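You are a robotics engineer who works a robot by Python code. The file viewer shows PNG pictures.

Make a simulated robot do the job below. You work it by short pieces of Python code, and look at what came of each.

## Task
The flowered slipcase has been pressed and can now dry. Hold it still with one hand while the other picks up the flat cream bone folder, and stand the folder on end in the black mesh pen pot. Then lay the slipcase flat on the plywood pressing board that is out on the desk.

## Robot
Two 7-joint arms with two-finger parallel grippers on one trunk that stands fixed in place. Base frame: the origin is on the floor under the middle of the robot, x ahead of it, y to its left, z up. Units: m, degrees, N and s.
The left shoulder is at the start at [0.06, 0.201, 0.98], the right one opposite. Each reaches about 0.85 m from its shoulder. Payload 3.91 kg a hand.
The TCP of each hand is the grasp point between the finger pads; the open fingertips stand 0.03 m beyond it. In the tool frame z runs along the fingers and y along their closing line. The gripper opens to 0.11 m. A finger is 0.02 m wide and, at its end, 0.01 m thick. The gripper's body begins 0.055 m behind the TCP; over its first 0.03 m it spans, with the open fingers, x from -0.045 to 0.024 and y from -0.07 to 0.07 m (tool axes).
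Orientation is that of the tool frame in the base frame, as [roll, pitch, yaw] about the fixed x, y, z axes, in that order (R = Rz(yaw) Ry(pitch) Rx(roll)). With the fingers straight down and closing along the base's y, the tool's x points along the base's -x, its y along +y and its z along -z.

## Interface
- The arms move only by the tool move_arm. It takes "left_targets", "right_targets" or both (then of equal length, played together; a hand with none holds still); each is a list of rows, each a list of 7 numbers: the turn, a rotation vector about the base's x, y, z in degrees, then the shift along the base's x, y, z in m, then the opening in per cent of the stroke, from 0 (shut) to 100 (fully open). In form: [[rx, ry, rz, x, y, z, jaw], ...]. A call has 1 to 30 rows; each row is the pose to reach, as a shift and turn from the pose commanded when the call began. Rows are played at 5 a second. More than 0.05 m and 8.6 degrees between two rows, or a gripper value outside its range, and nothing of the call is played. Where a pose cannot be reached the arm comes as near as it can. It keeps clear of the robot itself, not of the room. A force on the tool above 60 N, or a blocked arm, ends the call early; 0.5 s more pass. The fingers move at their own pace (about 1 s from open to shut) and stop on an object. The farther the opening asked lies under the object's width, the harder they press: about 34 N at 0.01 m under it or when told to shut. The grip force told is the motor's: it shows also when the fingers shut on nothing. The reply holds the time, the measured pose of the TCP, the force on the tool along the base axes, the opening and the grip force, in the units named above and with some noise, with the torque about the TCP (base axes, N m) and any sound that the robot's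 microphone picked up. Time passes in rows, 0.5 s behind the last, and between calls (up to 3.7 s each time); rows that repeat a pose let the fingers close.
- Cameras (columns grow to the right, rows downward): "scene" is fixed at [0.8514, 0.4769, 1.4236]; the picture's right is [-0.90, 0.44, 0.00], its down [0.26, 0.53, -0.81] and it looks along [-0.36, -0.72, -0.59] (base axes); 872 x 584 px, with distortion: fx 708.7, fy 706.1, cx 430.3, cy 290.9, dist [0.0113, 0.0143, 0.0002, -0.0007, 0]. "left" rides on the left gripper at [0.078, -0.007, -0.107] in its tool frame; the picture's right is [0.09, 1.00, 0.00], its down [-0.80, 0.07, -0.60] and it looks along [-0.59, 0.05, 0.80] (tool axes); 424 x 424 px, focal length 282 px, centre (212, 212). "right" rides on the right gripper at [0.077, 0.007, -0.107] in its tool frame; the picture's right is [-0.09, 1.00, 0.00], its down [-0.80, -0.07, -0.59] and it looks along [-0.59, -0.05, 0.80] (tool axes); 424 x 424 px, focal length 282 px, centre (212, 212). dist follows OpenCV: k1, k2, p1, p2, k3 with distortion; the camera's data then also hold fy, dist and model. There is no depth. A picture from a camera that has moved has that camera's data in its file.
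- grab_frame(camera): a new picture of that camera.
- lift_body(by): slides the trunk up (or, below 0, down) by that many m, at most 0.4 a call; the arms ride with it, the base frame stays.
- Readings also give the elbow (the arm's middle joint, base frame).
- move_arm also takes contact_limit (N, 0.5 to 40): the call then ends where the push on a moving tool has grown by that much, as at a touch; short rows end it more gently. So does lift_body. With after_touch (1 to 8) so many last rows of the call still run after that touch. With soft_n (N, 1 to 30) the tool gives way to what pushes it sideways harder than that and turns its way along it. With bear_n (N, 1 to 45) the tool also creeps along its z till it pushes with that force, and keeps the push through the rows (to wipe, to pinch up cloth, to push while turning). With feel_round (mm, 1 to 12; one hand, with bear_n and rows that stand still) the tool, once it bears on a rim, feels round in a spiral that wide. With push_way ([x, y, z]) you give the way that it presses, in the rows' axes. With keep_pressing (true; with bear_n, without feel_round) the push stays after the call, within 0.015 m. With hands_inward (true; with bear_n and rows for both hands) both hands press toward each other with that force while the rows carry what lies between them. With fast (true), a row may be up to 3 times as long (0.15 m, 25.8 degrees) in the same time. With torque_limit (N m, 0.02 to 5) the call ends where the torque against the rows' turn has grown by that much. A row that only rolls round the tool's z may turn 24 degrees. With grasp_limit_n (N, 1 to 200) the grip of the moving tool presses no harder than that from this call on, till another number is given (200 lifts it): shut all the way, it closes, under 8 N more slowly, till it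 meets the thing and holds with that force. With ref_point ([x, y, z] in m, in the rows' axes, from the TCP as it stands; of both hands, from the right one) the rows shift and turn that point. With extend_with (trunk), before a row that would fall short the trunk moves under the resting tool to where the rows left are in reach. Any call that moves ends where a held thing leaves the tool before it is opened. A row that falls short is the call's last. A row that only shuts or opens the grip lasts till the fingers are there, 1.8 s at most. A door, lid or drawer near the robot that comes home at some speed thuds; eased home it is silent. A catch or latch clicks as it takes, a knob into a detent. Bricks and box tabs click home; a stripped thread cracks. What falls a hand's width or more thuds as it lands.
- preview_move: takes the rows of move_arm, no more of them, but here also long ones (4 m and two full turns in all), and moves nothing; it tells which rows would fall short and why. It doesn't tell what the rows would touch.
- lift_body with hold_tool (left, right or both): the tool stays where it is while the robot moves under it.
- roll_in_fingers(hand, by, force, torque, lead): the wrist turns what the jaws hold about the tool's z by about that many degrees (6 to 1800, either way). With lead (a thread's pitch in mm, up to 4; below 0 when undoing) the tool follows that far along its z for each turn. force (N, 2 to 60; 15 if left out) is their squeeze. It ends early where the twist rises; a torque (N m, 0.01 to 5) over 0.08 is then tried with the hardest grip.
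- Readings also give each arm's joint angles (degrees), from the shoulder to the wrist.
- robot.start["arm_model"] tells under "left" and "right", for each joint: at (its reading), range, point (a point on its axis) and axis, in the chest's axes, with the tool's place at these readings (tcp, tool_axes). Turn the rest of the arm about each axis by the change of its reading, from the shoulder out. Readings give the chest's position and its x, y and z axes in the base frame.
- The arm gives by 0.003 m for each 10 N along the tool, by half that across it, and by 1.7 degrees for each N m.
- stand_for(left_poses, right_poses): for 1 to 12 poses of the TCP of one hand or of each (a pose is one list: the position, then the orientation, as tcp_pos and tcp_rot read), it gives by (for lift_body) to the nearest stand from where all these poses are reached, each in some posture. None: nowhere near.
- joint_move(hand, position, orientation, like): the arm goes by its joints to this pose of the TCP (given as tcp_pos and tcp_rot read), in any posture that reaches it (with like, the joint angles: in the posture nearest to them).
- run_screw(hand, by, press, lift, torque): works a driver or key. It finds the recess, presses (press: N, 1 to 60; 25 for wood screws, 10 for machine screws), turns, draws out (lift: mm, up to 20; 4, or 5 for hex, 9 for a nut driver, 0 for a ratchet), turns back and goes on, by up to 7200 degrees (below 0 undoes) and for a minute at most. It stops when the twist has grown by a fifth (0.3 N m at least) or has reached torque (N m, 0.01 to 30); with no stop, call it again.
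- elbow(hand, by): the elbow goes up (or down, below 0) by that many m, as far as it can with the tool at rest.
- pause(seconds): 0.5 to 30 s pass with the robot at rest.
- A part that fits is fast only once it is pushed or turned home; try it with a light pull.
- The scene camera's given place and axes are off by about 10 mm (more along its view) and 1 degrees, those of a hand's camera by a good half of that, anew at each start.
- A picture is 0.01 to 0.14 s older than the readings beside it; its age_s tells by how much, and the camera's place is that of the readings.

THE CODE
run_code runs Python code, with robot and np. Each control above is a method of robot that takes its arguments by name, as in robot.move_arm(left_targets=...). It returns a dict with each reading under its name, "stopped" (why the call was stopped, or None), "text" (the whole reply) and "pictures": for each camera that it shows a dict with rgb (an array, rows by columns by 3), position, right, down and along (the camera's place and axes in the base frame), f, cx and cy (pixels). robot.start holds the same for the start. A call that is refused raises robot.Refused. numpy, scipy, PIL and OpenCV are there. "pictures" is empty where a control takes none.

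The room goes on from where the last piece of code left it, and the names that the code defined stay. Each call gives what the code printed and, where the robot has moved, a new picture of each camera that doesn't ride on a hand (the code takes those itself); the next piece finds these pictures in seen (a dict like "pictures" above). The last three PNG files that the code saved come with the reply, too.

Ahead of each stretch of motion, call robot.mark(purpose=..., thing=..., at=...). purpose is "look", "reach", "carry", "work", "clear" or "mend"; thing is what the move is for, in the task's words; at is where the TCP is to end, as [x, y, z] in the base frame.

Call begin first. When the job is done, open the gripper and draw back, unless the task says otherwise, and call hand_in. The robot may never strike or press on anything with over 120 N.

Request:
begin()

```text
The code runs in /workdir/runs/start0.
t: 0.0
left_tcp_pos: [0.3682, 0.0758, 1.1525]
left_tcp_rot: [180.0, -0.1, -180.0]
left_wrist_force: [-0.3, 0.5, -0.1]
left_ft_torque: [-0.02, 0.03, 0.0]
left_width: 0.1101
left_grasp_force: 0.0
left_joint angles: [-39.1, 14.3, -0.5, 78.6, -15.7, 99.6, 37.7]
left_elbow: [0.1281, 0.264, 1.3046]
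right_tcp_pos: [0.381, -0.278, 1.129]
right_tcp_rot: [179.9, 0.1, 180.0]
right_wrist_force: [-0.5, -0.6, 0.4]
right_ft_torque: [-0.03, -0.02, -0.01]
right_width: 0.1095
right_grasp_force: 0.0
right_joint angles: [31.5, 2.6, 42.4, 83.9, -21.6, 97.6, 8.7]
right_elbow: [0.0716, -0.3233, 1.2941]
trunk travel left (down, up): [-0.424, 0.166]
chest position: [0.0, 0.0003, 0.979]
chest axes: [[1.0, -0.0002, -0.0012], [0.0002, 1.0, 0.0004], [0.0012, -0.0004, 1.0]]
at 0 s; pictures: scene
```

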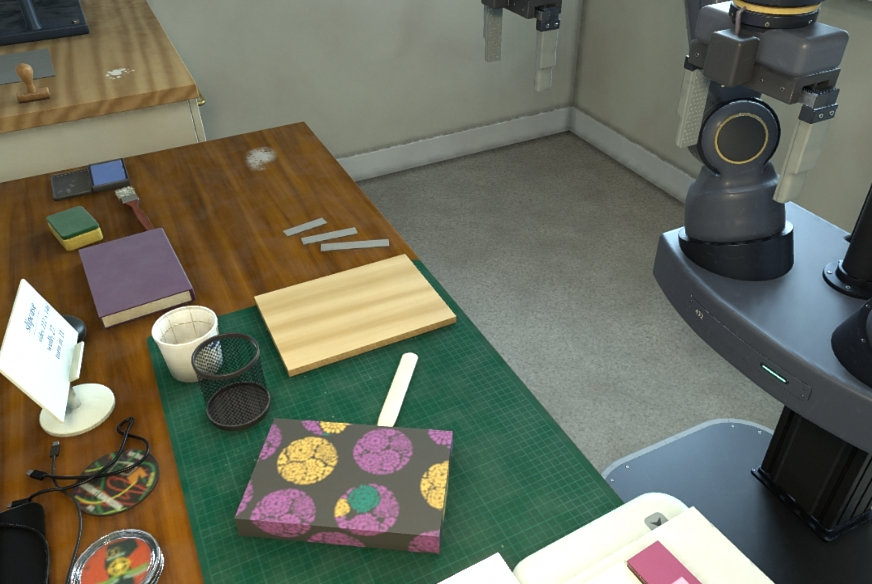

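```python
from PIL import Image
import cv2
print(robot.start.keys())
print(robot.start['arm_model'])
P={}
for c in ['scene','left','right']:
    r=robot.grab_frame(camera=c)
    p=r['pictures'][c]; P[c]=p
    print(c,{k:v for k,v in p.items() if k!='rgb'})
Image.fromarray(P['scene']['rgb']).resize((1744,1168),Image.LANCZOS).save('s.png')
Image.fromarray(P['left']['rgb']).resize((848,848),Image.LANCZOS).save('l.png')
Image.fromarray(P['right']['rgb']).resize((848,848),Image.LANCZOS).save('r.png')
```

```text
dict_keys(['stopped', 'text', 't', 'left_tcp_pos', 'left_tcp_rot', 'left_wrist_force', 'left_ft_torque', 'left_width', 'left_grasp_force', 'left_joint angles', 'left_elbow', 'right_tcp_pos', 'right_tcp_rot', 'right_wrist_force', 'right_ft_torque', 'right_width', 'right_grasp_force', 'right_joint angles', 'right_elbow', 'trunk travel left (down, up)', 'chest position', 'chest axes', 'pictures', 'arm_model'])
{'left': {'at': [-39.09, 14.26, -0.48, 78.63, -15.66, 99.57, 37.68], 'range': [[-129.0, 129.0], [-84.0, 118.0], [-147.0, 147.0], [2.0, 152.0], [-164.0, 164.0], [-115.0, 115.0], [-172.0, 172.0]], 'point': [[0.059, 0.1466, -0.151], [0.0588, 0.2018, 0.0002], [0.078, 0.2208, 0.0979], [0.123, 0.265, 0.326], [0.2009, 0.2048, 0.3427], [0.3664, 0.0769, 0.3783], [0.3665, 0.0769, 0.3083]], 'axis': [[-0.0012, 0.3433, 0.9392], [0.6309, 0.729, -0.2657], [-0.19, -0.1869, -0.9639], [0.6246, 0.7344, -0.2655], [-0.7801, 0.6029, -0.1676], [0.6114, 0.7913, 0.0006], [-0.0015, 0.0004, 1.0]], 'slides': [False, False, False, False, False, False, False], 'tcp': [0.3667, 0.0768, 0.1733], 'tool_axes': [[-1.0, 0.0003, -0.0015], [0.0003, 1.0, -0.0004], [0.0015, -0.0004, -1.0]]}, 'right': {'at': [31.5, 2.64, 42.43, 83.86, -21.62, 97.59, 8.74], 'range': [[-129.0, 129.0], [-84.0, 118.0], [-147.0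, 147.0], [2.0, 152.0], [-164.0, 164.0], [-115.0, 115.0], [-172.0, 172.0]], 'point': [[0.059, -0.1459, -0.1508], [0.0588, -0.201, 0.0004], [0.0626, -0.238, 0.0947], [0.0717, -0.3243, 0.3148], [0.1695, -0.3093, 0.3282], [0.3773, -0.2774, 0.3566], [0.3774, -0.2774, 0.2866]], 'axis': [[0.0012, 0.3425, -0.9395], [0.5222, 0.8011, 0.2927], [0.0381, -0.3647, 0.9303], [-0.1894, 0.9115, 0.3651], [0.9796, 0.15, 0.1337], [-0.1514, 0.9885, -0.0001], [0.0017, 0.0002, -1.0]], 'slides': [False, False, False, False, False, False, False], 'tcp': [0.3776, -0.2774, 0.1516], 'tool_axes': [[-1.0, 0.0006, -0.0017], [0.0006, 1.0, 0.0002], [0.0017, 0.0002, -1.0]]}}
scene {'position': array([0.8514, 0.4769, 1.4236]), 'right': array([-0.8968,  0.4424,  0.    ]), 'down': array([ 0.2625,  0.5321, -0.805 ]), 'along': array([-0.3561, -0.7219, -0.5933]), 'f': 708.7, 'cx': 430.3, 'cy': 290.9, 'fy': 706.1, 'dist': array([ 0.0113,  0.0143,  0.0002, -0.0007,  0.    ]), 'model': 'radial', 'age_s': 0.049}
left {'position': array([0.2916, 0.067 , 1.2596]), 'right': array([-0.0876,  0.9962,  0.0015]), 'down': array([0.8017, 0.0697, 0.5936]), 'along': array([ 0.5912,  0.0532, -0.8048]), 'f': 281.6, 'cx': 212.0, 'cy': 212.0, 'age_s': 0.027}
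right {'position': array([ 0.3024, -0.272 ,  1.236 ]), 'right': array([8.710e-02, 9.962e-01, 6.000e-04]), 'down': array([ 0.8009, -0.0703,  0.5946]), 'along': array([ 0.5924, -0.0513, -0.804 ]), 'f': 281.6, 'cx': 212.0, 'cy': 212.0, 'age_s': 0.034}
at 0 s; pictures: s.png, l.png, r.png
```

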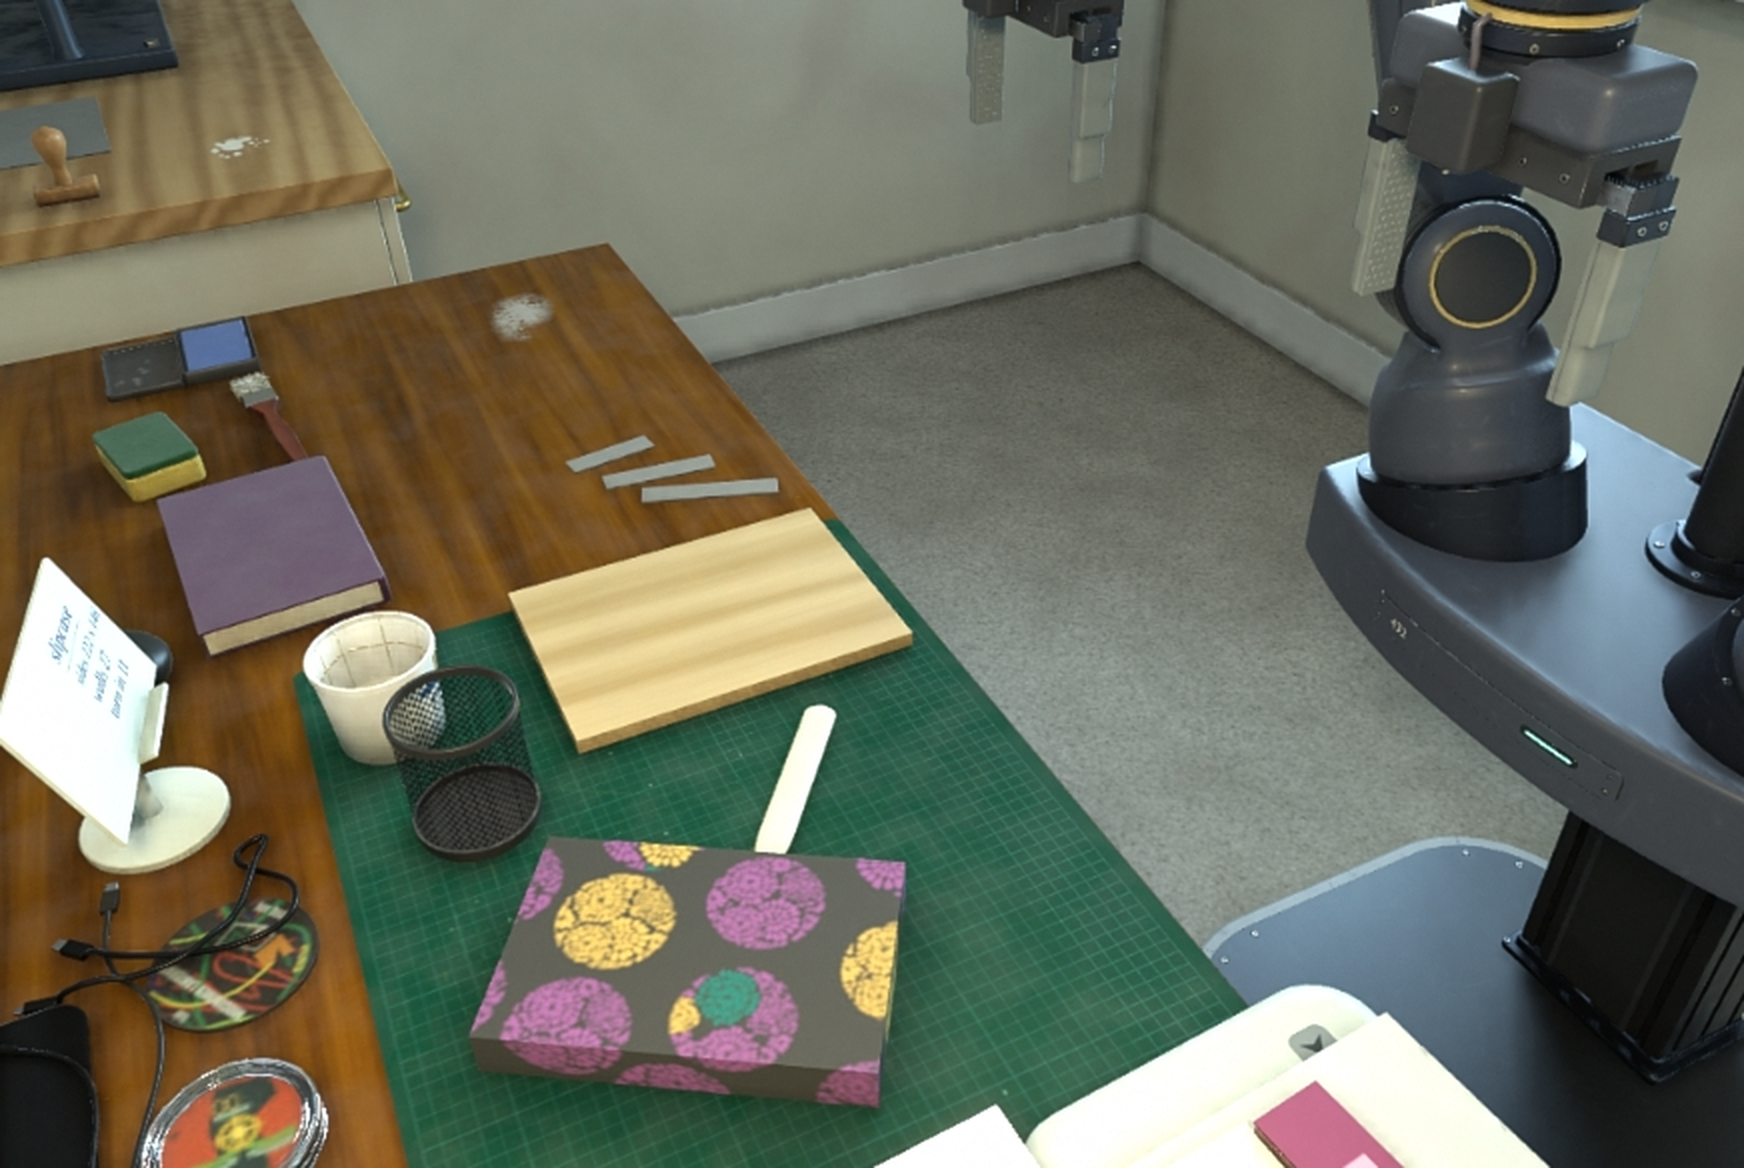

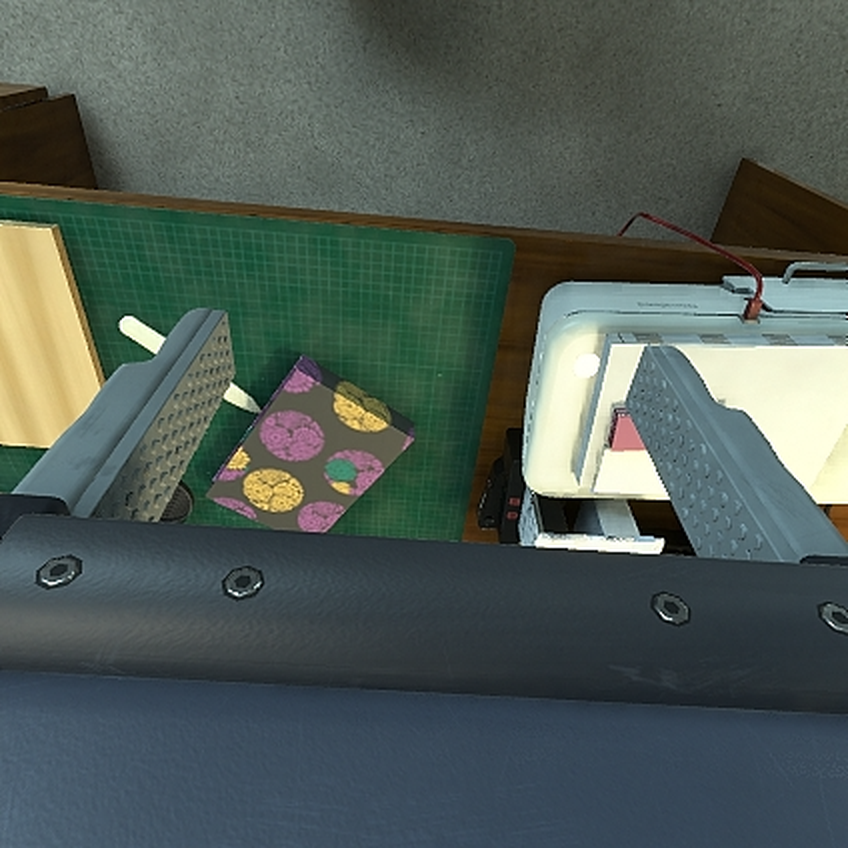

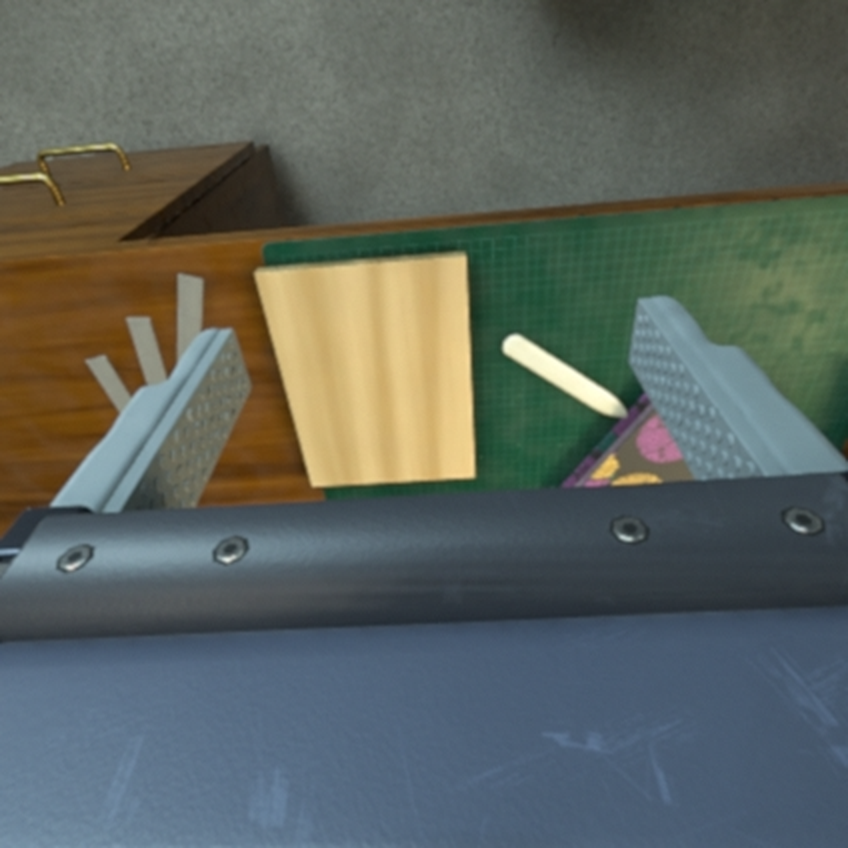

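```python
def crop(p,x0,y0,x1,y1,s,name,grid=10):
    im=Image.fromarray(p['rgb'][y0:y1,x0:x1]).resize(((x1-x0)*s,(y1-y0)*s),Image.BICUBIC)
    from PIL import ImageDraw
    d=ImageDraw.Draw(im)
    if grid:
        for x in range((x0//grid+1)*grid,x1,grid):
            X=(x-x0+0.5)*s; d.line([(X,0),(X,6)],fill=(255,0,0)); 
            if x%(2*grid)==0: d.text((X-8,7),str(x),fill=(255,255,0))
        for y in range((y0//grid+1)*grid,y1,grid):
            Y=(y-y0+0.5)*s; d.line([(0,Y),(6,Y)],fill=(255,0,0)); 
            if y%(2*grid)==0: d.text((8,Y-5),str(y),fill=(255,255,0))
    im.save(name); return im
crop(P['scene'],180,320,480,570,5,'a.png')
crop(P['left'],40,140,230,280,7,'b.png')
crop(P['right'],230,150,370,260,9,'c.png')
```

```text
at 0 s; pictures: a.png, b.png, c.png
```

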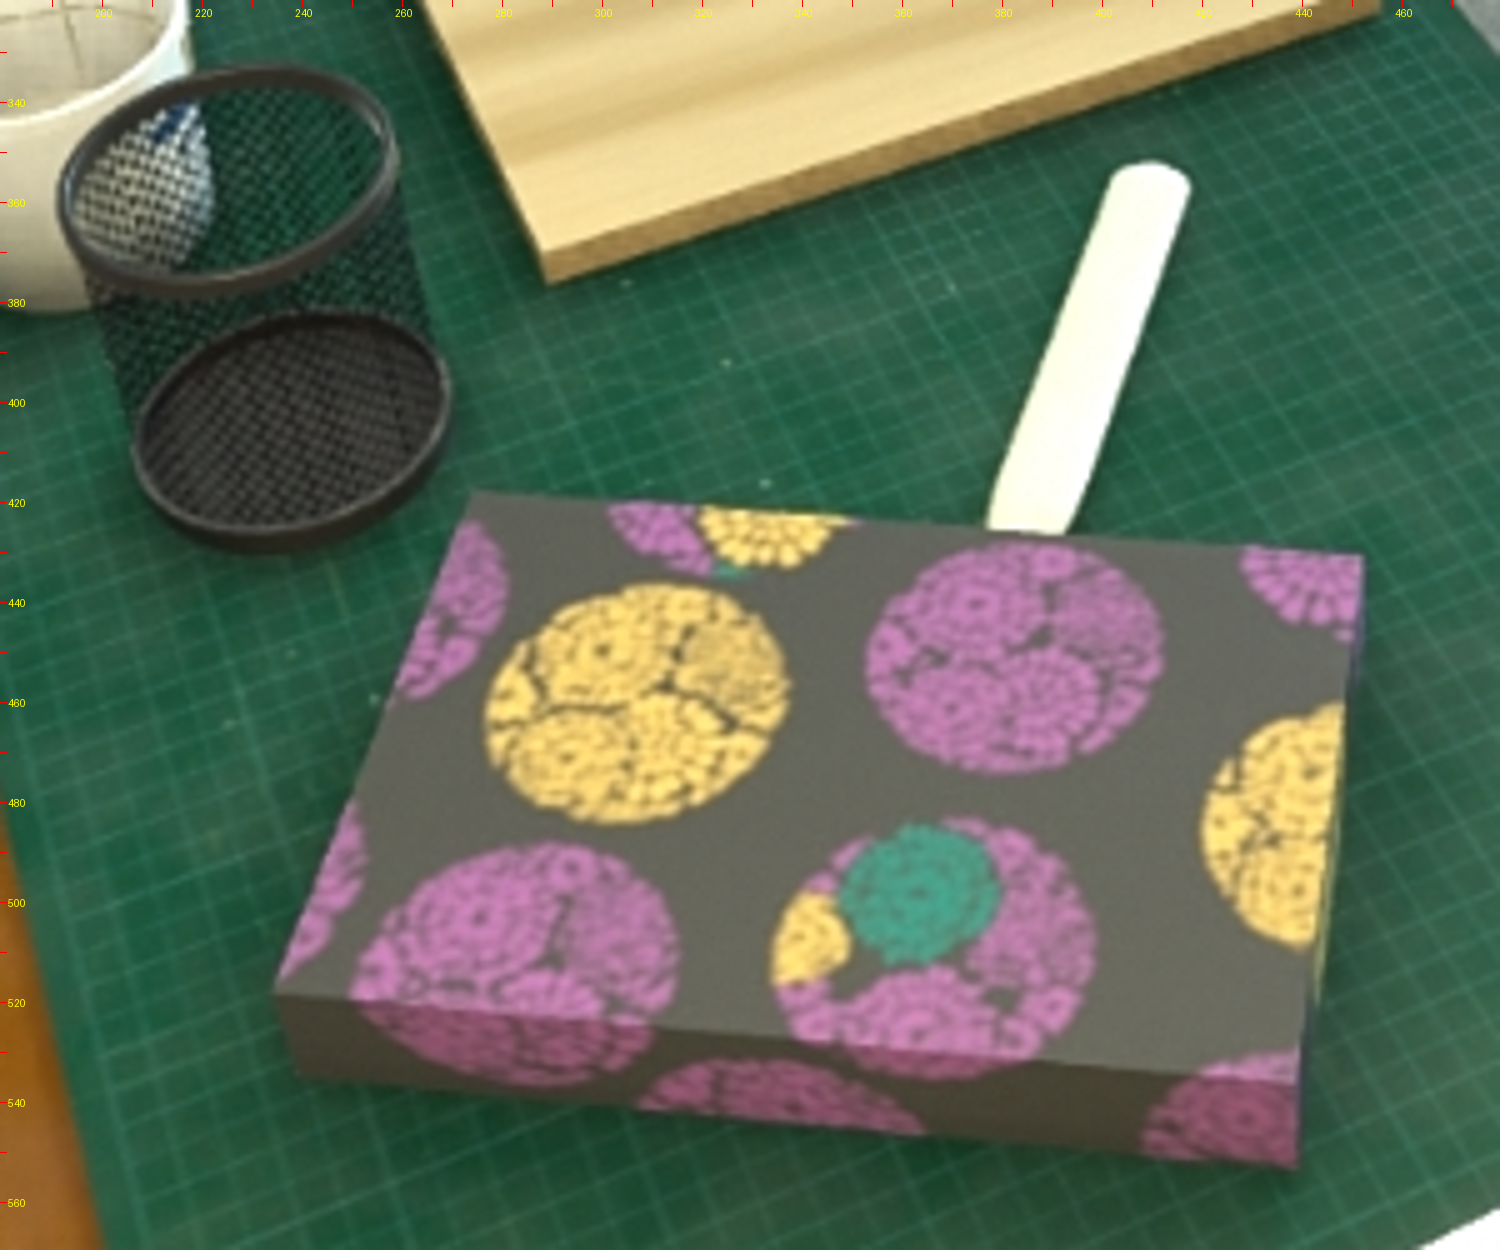

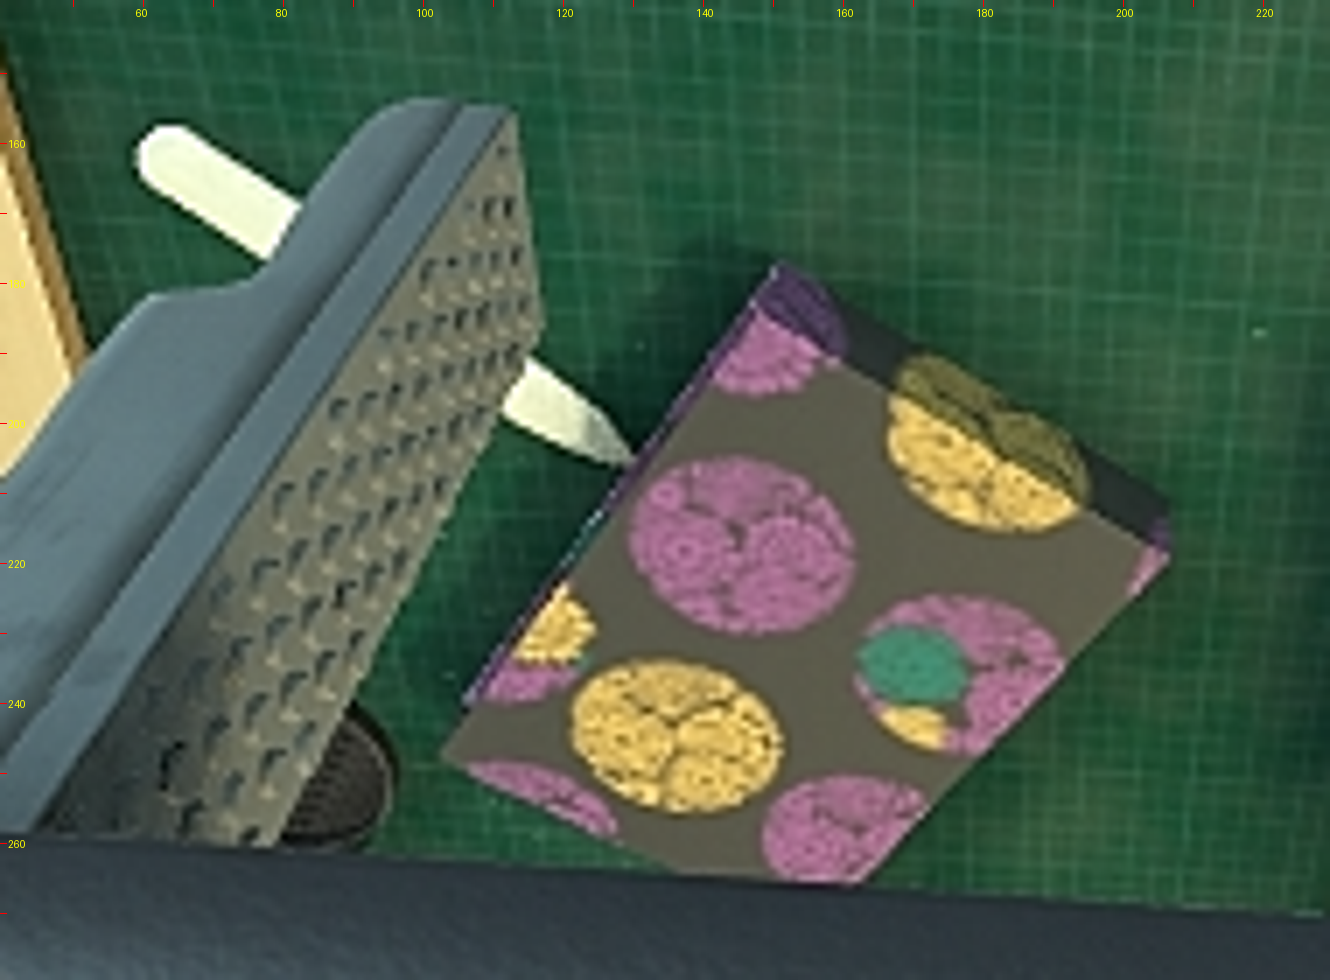

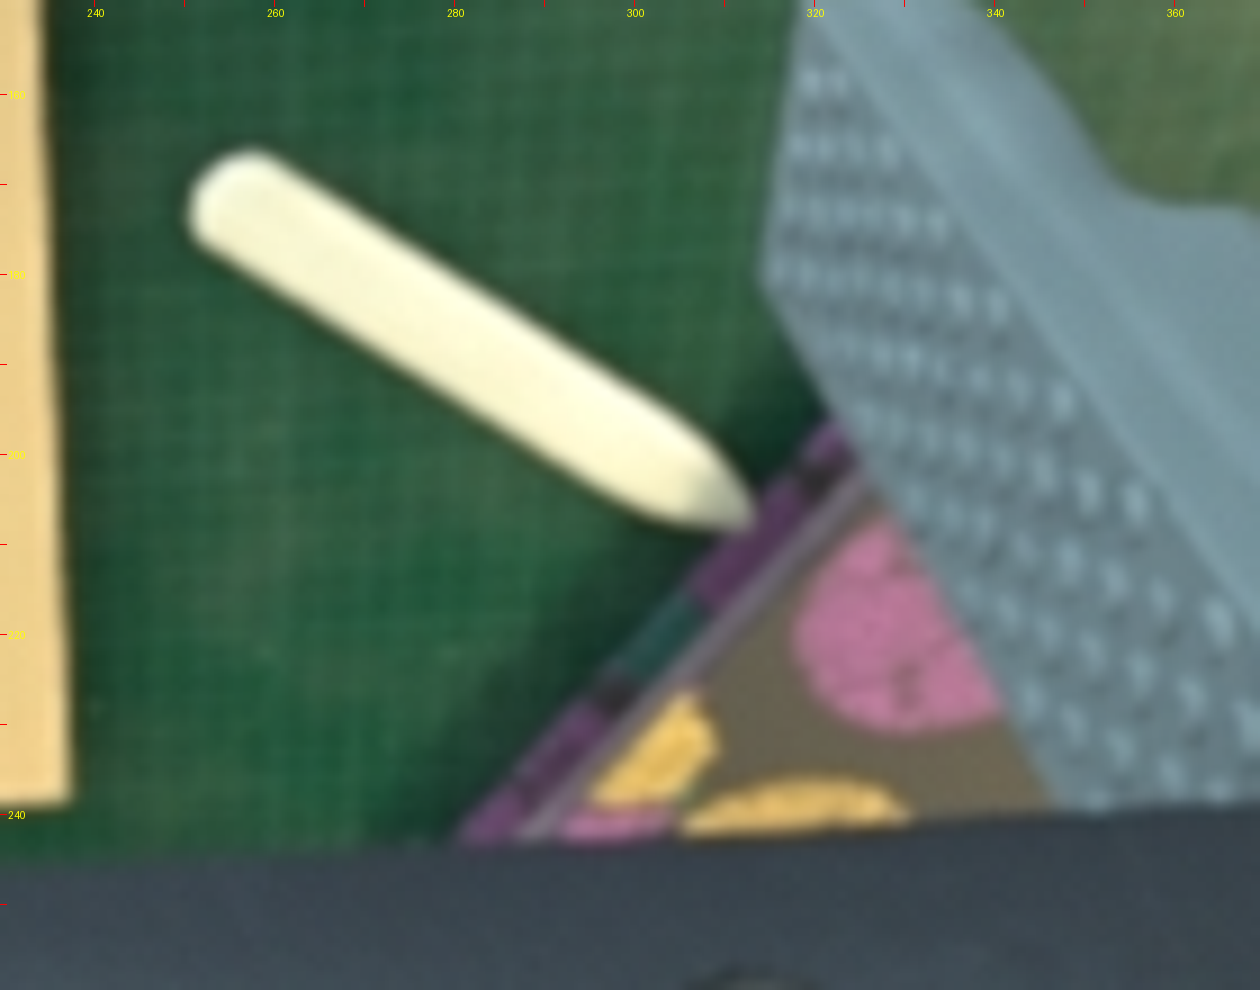

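```python
from scipy.spatial.transform import Rotation as Rot
from scipy.optimize import least_squares
np.set_printoptions(precision=4,suppress=True)
def ray(p,u,v):
    if 'dist' in p and p.get('dist') is not None:
        K=np.array([[p['f'],0,p['cx']],[0,p.get('fy',p['f']),p['cy']],[0,0,1]])
        x,y=cv2.undistortPoints(np.array([[[u,v]]],float),K,np.array(p['dist'],float))[0,0]
    else:
        x=(u-p['cx'])/p['f']; y=(v-p['cy'])/p['f']
    d=np.array(p['along'])+x*np.array(p['right'])+y*np.array(p['down'])
    return np.array(p['position']),d/np.linalg.norm(d)
def onz(p,u,v,z):
    o,d=ray(p,u,v); return o+d*(z-o[2])/d[2]
def proj(p,X):
    X=np.atleast_2d(X)-p['position']
    x=X@p['right']/(X@p['along']); y=X@p['down']/(X@p['along'])
    if 'dist' in p and p.get('dist') is not None:
        k1,k2,p1,p2,k3=p['dist']; r2=x*x+y*y; f=1+k1*r2+k2*r2*r2
        x,y=x*f+2*p1*x*y+p2*(r2+2*x*x), y*f+p1*(r2+2*y*y)+2*p2*x*y
    return np.stack([p['cx']+p['f']*x,p['cy']+p.get('fy',p['f'])*y],-1)
def tri(obs):
    A=np.zeros((3,3));b=np.zeros(3);R=[]
    for p,u,v in obs:
        o,d=ray(p,u,v); M=np.eye(3)-np.outer(d,d);A+=M;b+=M@o;R.append((o,M))
    X=np.linalg.solve(A,b)
    return X,[round(float(np.linalg.norm(M@(X-o))),4) for o,M in R]
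S,L,Rr=P['scene'],P['left'],P['right']
def cs(X,Y): return (180+X/5-0.5,320+Y/5-0.5)
def cl(X,Y): return (40+X/7-0.5,140+Y/7-0.5)
def cr(X,Y): return (230+X/9-0.5,150+Y/9-0.5)
print('A top (mouth near)',tri([(S,*cs(1363,556)),(L,*cl(757,311))]))
print('B top (mouth far)',tri([(S,*cs(474,490)),(L,*cl(439,755))]))
print('C top (spine near)',tri([(S,*cs(1297,1085)),(L,*cl(1170,556))]))
print('C bot',tri([(S,*cs(1297,1168)),(L,*cl(1170,505))]))
print('folder round end',tri([(S,*cs(1157,163)),(L,*cl(143,138)),(Rr,*cr(200,172))]))
print('green flower',tri([(S,*cs(920,893)),(L,*cl(912,665))]))
print('board c1',tri([(S,*cs(546,254)),(Rr,*cr(72,800))]))
print('board c2',tri([(S,455.5,316.5),(Rr,233,126.5),(L,26,114)]))
print('board c3',tri([(S,405,254),(Rr,127,134.5)]))
print('board c4',tri([(S,254,296),(Rr,155,243)]))
crop(S,0,270,120,430,8,'a.png')
crop(S,240,240,470,390,6,'b.png')
crop(Rr,110,110,260,260,8,'c.png')
```

```text
A top (mouth near) (array([ 0.5752, -0.0285,  0.7958]), [0.0021, 0.0021])
B top (mouth far) (array([ 0.7555, -0.1418,  0.7929]), [0.0003, 0.0003])
C top (spine near) (array([0.6525, 0.09  , 0.792 ]), [0.0021, 0.0021])
C bot (array([0.6531, 0.0903, 0.7647]), [0.0029, 0.0029])
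folder round end (array([ 0.5522, -0.2097,  0.7639]), [0.0082, 0.0081, 0.0103])
green flower (array([0.7033, 0.0122, 0.7916]), [0.0014, 0.0014])
board c1 (array([ 0.7141, -0.2477,  0.7711]), [0.0073, 0.0073])
board c2 (array([ 0.4653, -0.2419,  0.7741]), [0.0089, 0.0101, 0.0077])
board c3 (array([ 0.4599, -0.4237,  0.7807]), [0.0063, 0.0063])
board c4 (array([ 0.711 , -0.4305,  0.7734]), [0.006, 0.006])
at 0 s; pictures: a.png, b.png, c.png
```

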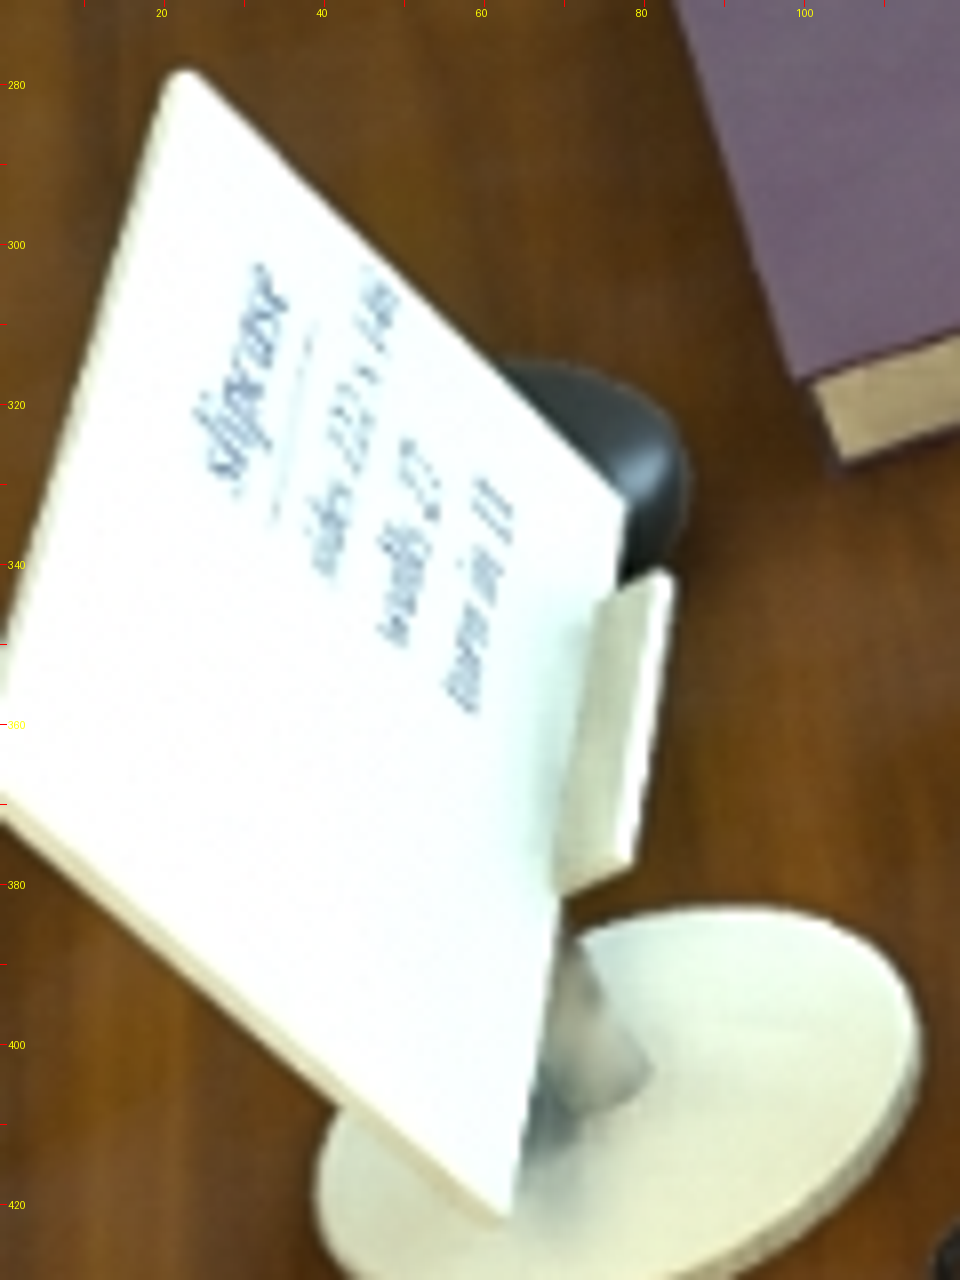

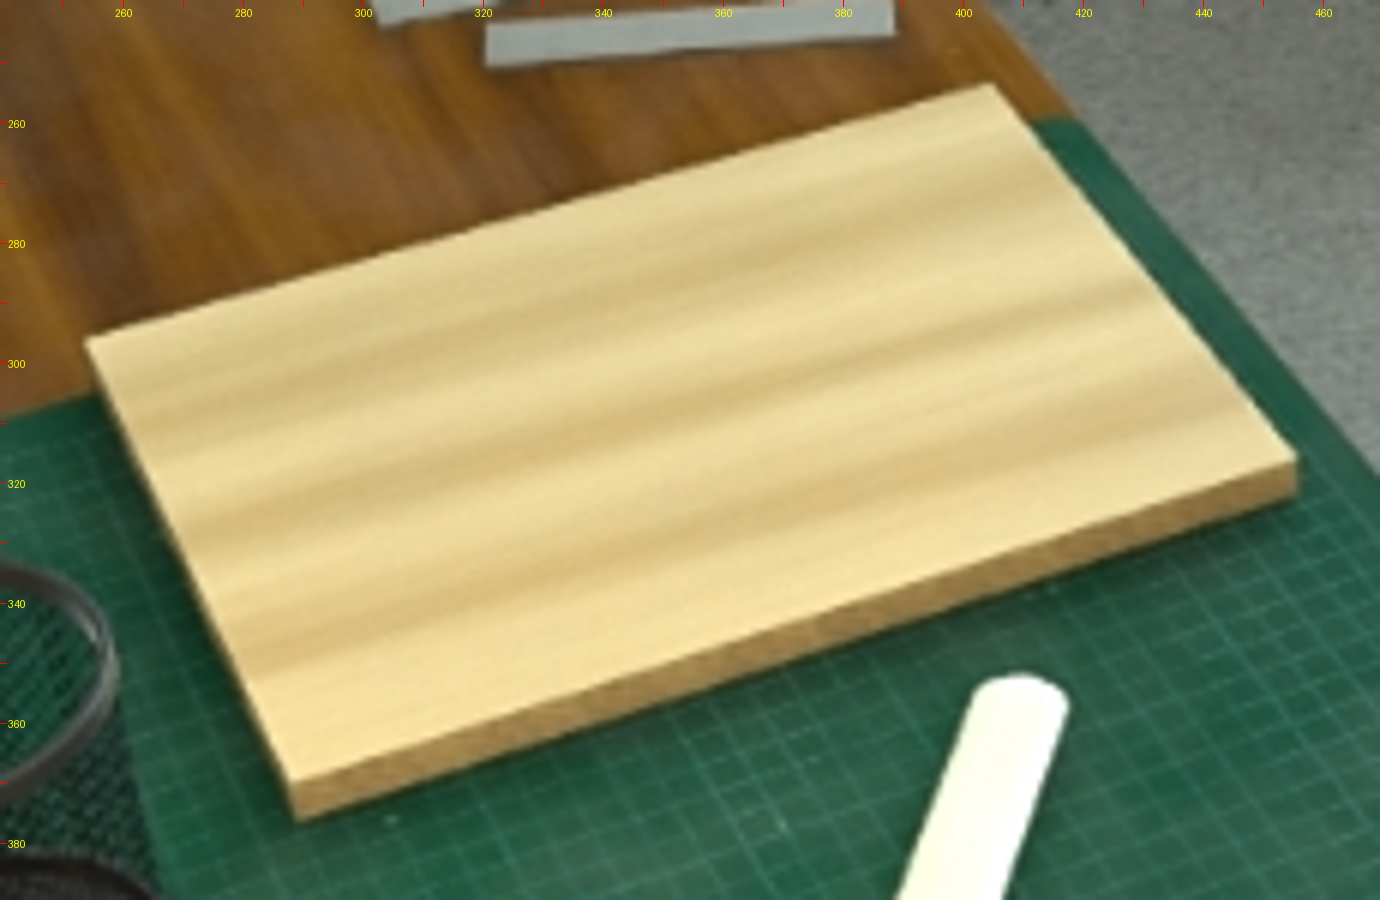

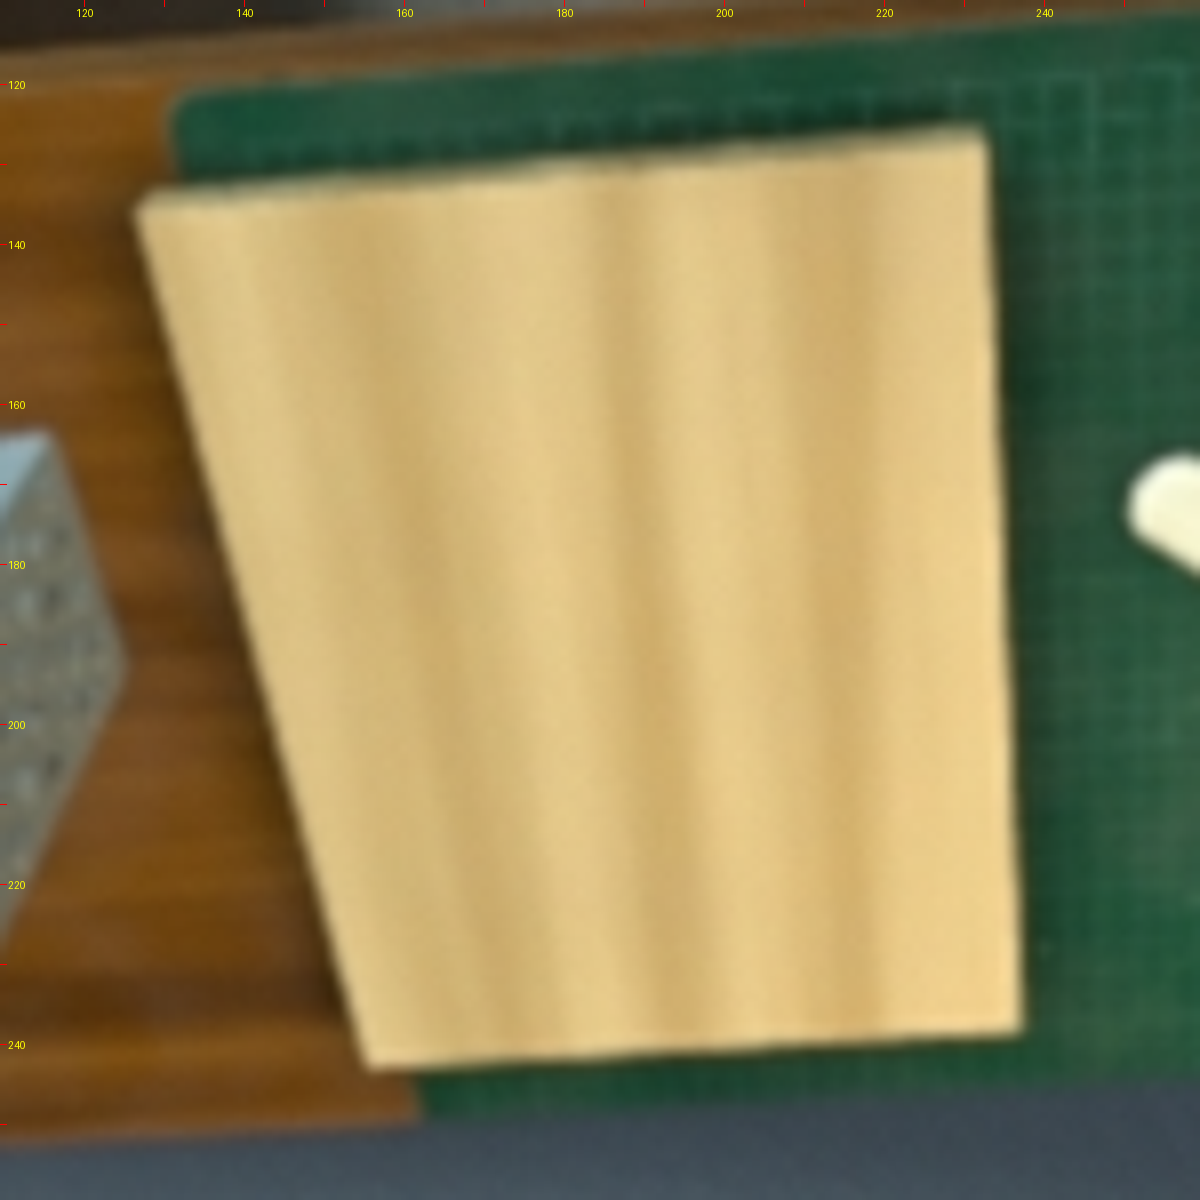

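```python
from PIL import ImageDraw
st=robot.start
def pose(r,h): return np.array(r[h+'_tcp_pos']),Rot.from_euler('xyz',r[h+'_tcp_rot'],degrees=True).as_matrix()
def crop2(p,x0,y0,x1,y1,s,pts=None,name=None,grid=10):
    im=crop(p,x0,y0,x1,y1,s,'/tmp/_t.jpg',grid)
    if pts is not None:
        d=ImageDraw.Draw(im)
        for u,v in proj(p,pts):
            X=(u-x0+0.5)*s;Y=(v-y0+0.5)*s
            d.ellipse([X-3,Y-3,X+3,Y+3],outline=(255,0,0))
    if name: im.save(name)
    return im
def side(ims,name):
    W=sum(i.width for i in ims);H=max(i.height for i in ims)
    o=Image.new('RGB',(W,H));x=0
    for i in ims:o.paste(i,(x,0));x+=i.width
    o.save(name)
tips=np.array([[sx*0.01,sy*yy,0.03] for sx in(-1,1) for sy in(-1,1) for yy in (0.055,0.065)])
pl,Rl=pose(st,'left');pr,RR=pose(st,'right')
TL=pl+tips@Rl.T;TR=pr+tips@RR.T
side([crop2(L,70,135,140,215,10,TL),crop2(L,295,150,365,230,10,TL)],'a.png')
side([crop2(Rr,75,140,145,220,10,TR),crop2(Rr,295,130,365,210,10,TR)],'b.png')
side([crop2(S,470,20,570,110,7,TR),crop2(S,665,110,815,220,7,TL)],'c.png')
```

```text
at 0 s; pictures: a.png, b.png, c.png
```

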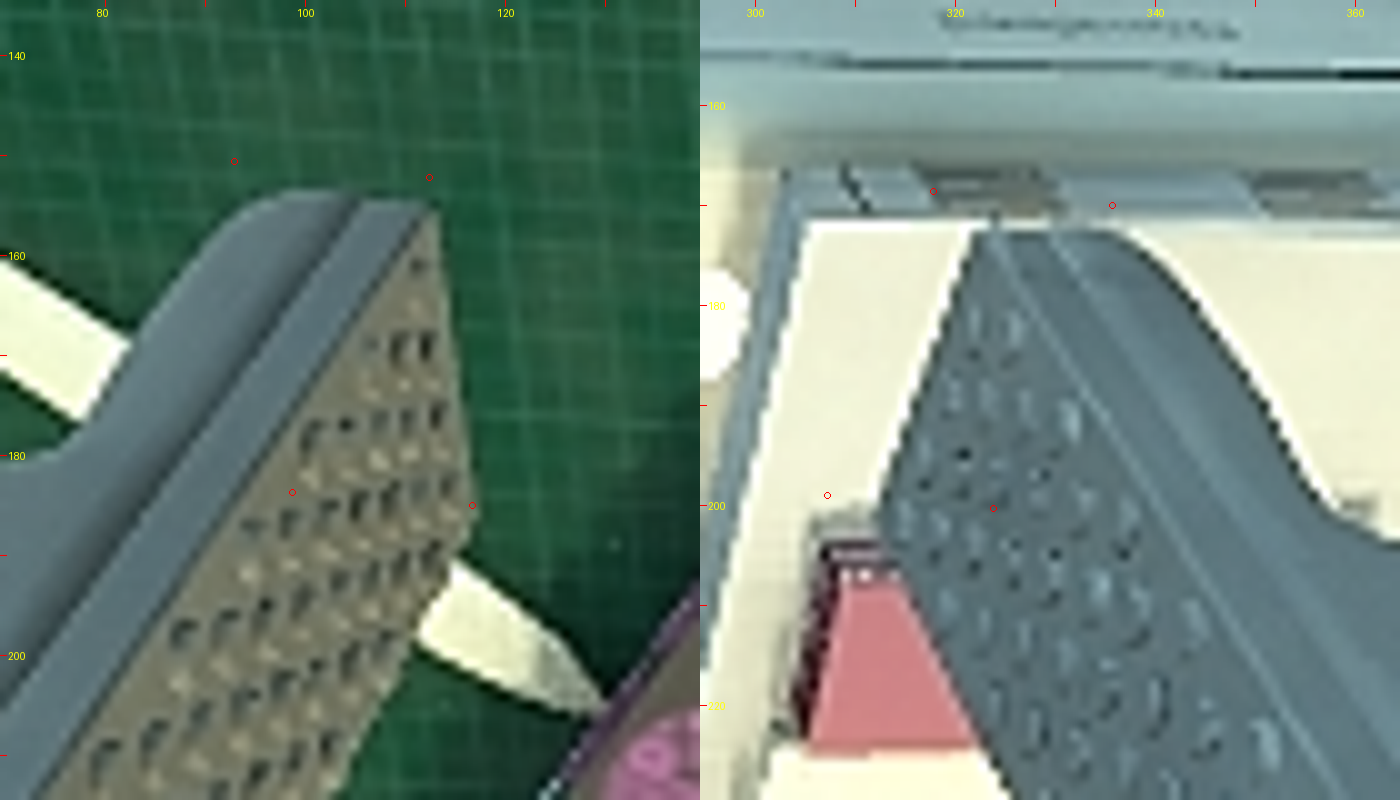

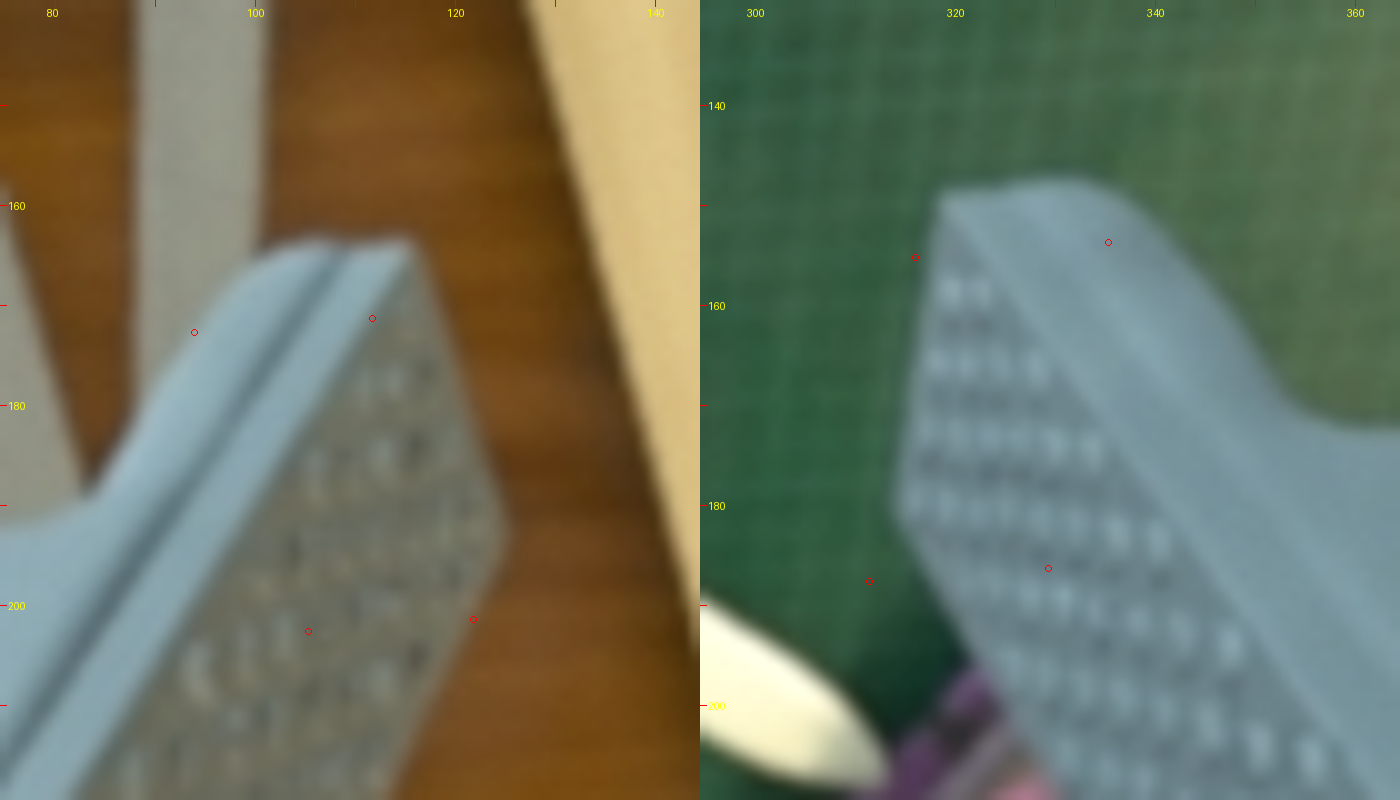

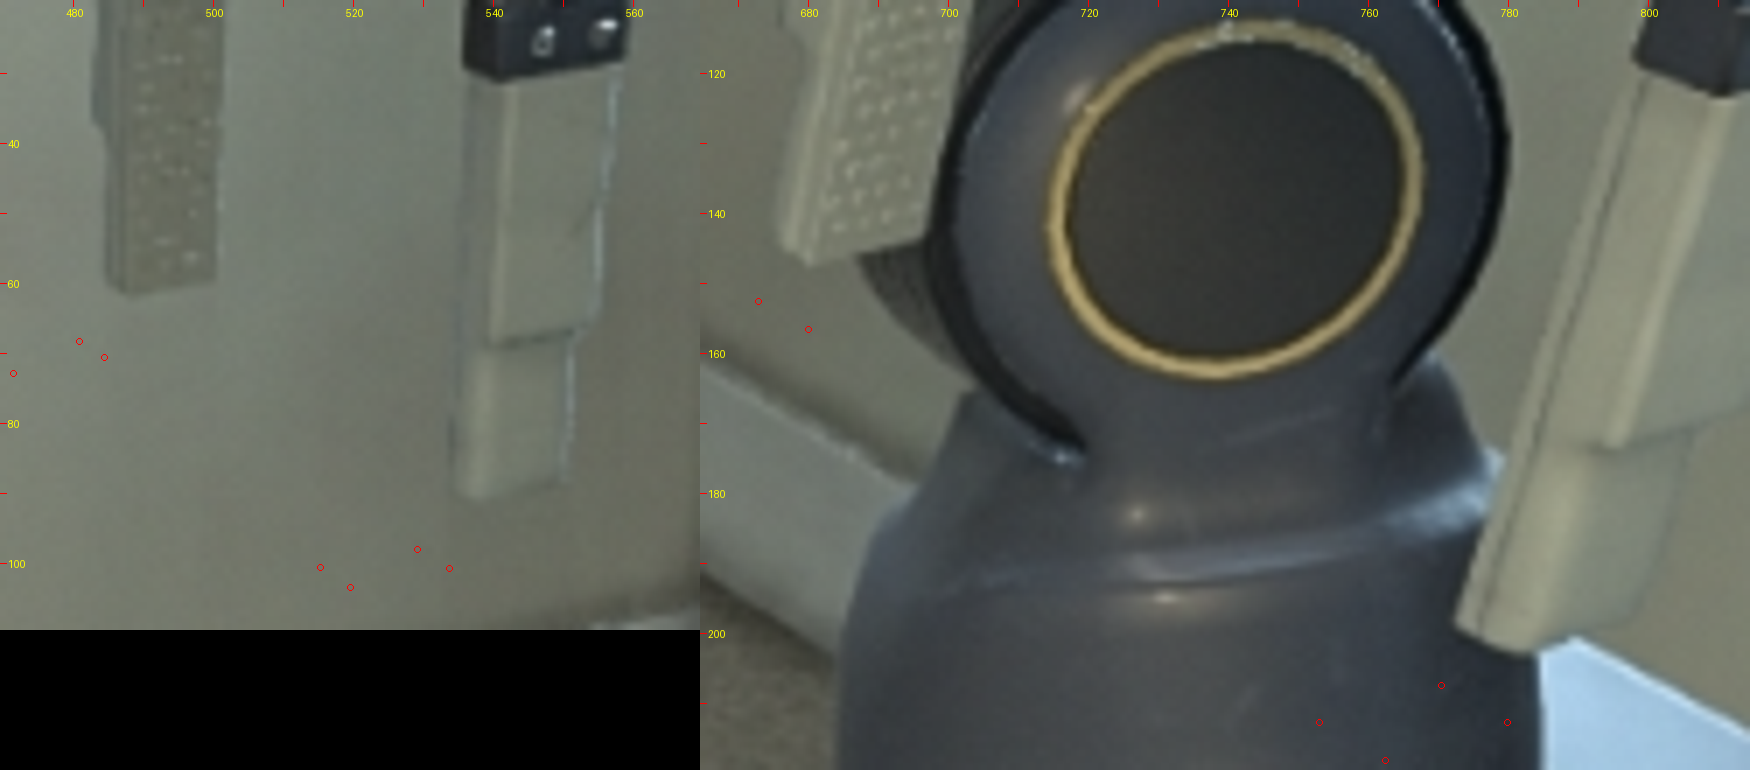

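```python
def corr(p,e):
    M=np.stack([p['right'],p['down'],p['along']],1)
    U,_,Vt=np.linalg.svd(M);M=U@Vt
    q=dict(p); q['position']=p['position']+M@e[:3]
    M2=M@Rot.from_rotvec(e[3:6]).as_matrix()
    q['right'],q['down'],q['along']=M2.T
    return q
def cc(x0,y0,s,off=0): return lambda X,Y:(x0+(X-off)/s-0.5,y0+Y/s-0.5)
OBS=[] # (camname,pic,pointname or xyz,u,v,sigma)
def ob(c,p,n,uv,s=0.6): OBS.append((c,p,n,uv[0],uv[1],s))
def tp(p,R,sx,sy,w=0.11): return p+R@np.array([sx*0.01,sy*w/2,0.03])
f=cc(70,135,10); ob('left',L,tp(pl,Rl,1,-1),f(434,203));ob('left',L,tp(pl,Rl,-1,-1),f(478,523))
f=cc(295,150,10,700); ob('left',L,tp(pl,Rl,1,1),f(975,224));ob('left',L,tp(pl,Rl,-1,1),f(872,523))
f=cc(75,140,10); ob('right',Rr,tp(pr,RR,1,-1),f(415,237));ob('right',Rr,tp(pr,RR,-1,-1),f(513,535))
f=cc(295,130,10,700); ob('right',Rr,tp(pr,RR,1,1),f(938,190));ob('right',Rr,tp(pr,RR,-1,1),f(890,512))
f=cc(470,20,7); ob('scene',S,tp(pr,RR,-1,-1),f(127,297),1);ob('scene',S,tp(pr,RR,1,-1),f(217,281),1);ob('scene',S,tp(pr,RR,-1,1),f(449,490),1.5)
f=cc(665,110,7,700); ob('scene',S,tp(pl,Rl,-1,-1),f(806,267),1.2);ob('scene',S,tp(pl,Rl,1,-1),f(922,240),1.2);ob('scene',S,tp(pl,Rl,-1,1),f(1453,624),1.2)
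ob('scene',S,'At',cs(1363,556));ob('left',L,'At',cl(757,311))
ob('scene',S,'Bt',cs(474,490));ob('left',L,'Bt',cl(439,755))
ob('scene',S,'Ct',cs(1297,1085));ob('left',L,'Ct',cl(1170,556))
ob('scene',S,'Cb',cs(1297,1168));ob('left',L,'Cb',cl(1170,505))
ob('scene',S,'Dt',cs(273,992));ob('scene',S,'Db',cs(298,1077),1);ob('left',L,'Ab',cl(781,259))
ob('scene',S,'green',cs(920,893));ob('left',L,'green',cl(912,665))
ob('scene',S,'pink',cs(1042,636));ob('left',L,'pink',cl(738,532))
ob('scene',S,'yel',cs(667,686));ob('left',L,'yel',cl(675,722))
f=cc(240,240,6);g=cc(110,110,8)
ob('scene',S,'b1t',f(289,783));ob('scene',S,'b1b',f(297,823));ob('scene',S,'b2t',f(1298,456));ob('scene',S,'b2b',f(1297,494));ob('scene',S,'b3t',f(991,82));ob('scene',S,'b4t',f(84,341))
ob('right',Rr,'b1t',g(1025,1032));ob('right',Rr,'b2t',g(988,142));ob('right',Rr,'b3t',g(133,212));ob('right',Rr,'b4t',g(366,1072))
# folder: centre of the round end, and tip
ob('scene',S,'fr',cs(1149,193),1);ob('left',L,'fr',cl(172,160));ob('right',Rr,'fr',cr(245,205))
ob('left',L,'ft',cl(636,462),1);ob('right',Rr,'ft',cr(755,525),1)
crop2(L,0,85,70,235,8,name='a.png')
side([crop2(Rr,30,125,120,220,8),crop2(S,275,205,395,265,7)],'b.png')
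crop2(S,140,295,290,440,8,name='c.png')
```

```text
at 0 s; pictures: a.png, b.png, c.png
```

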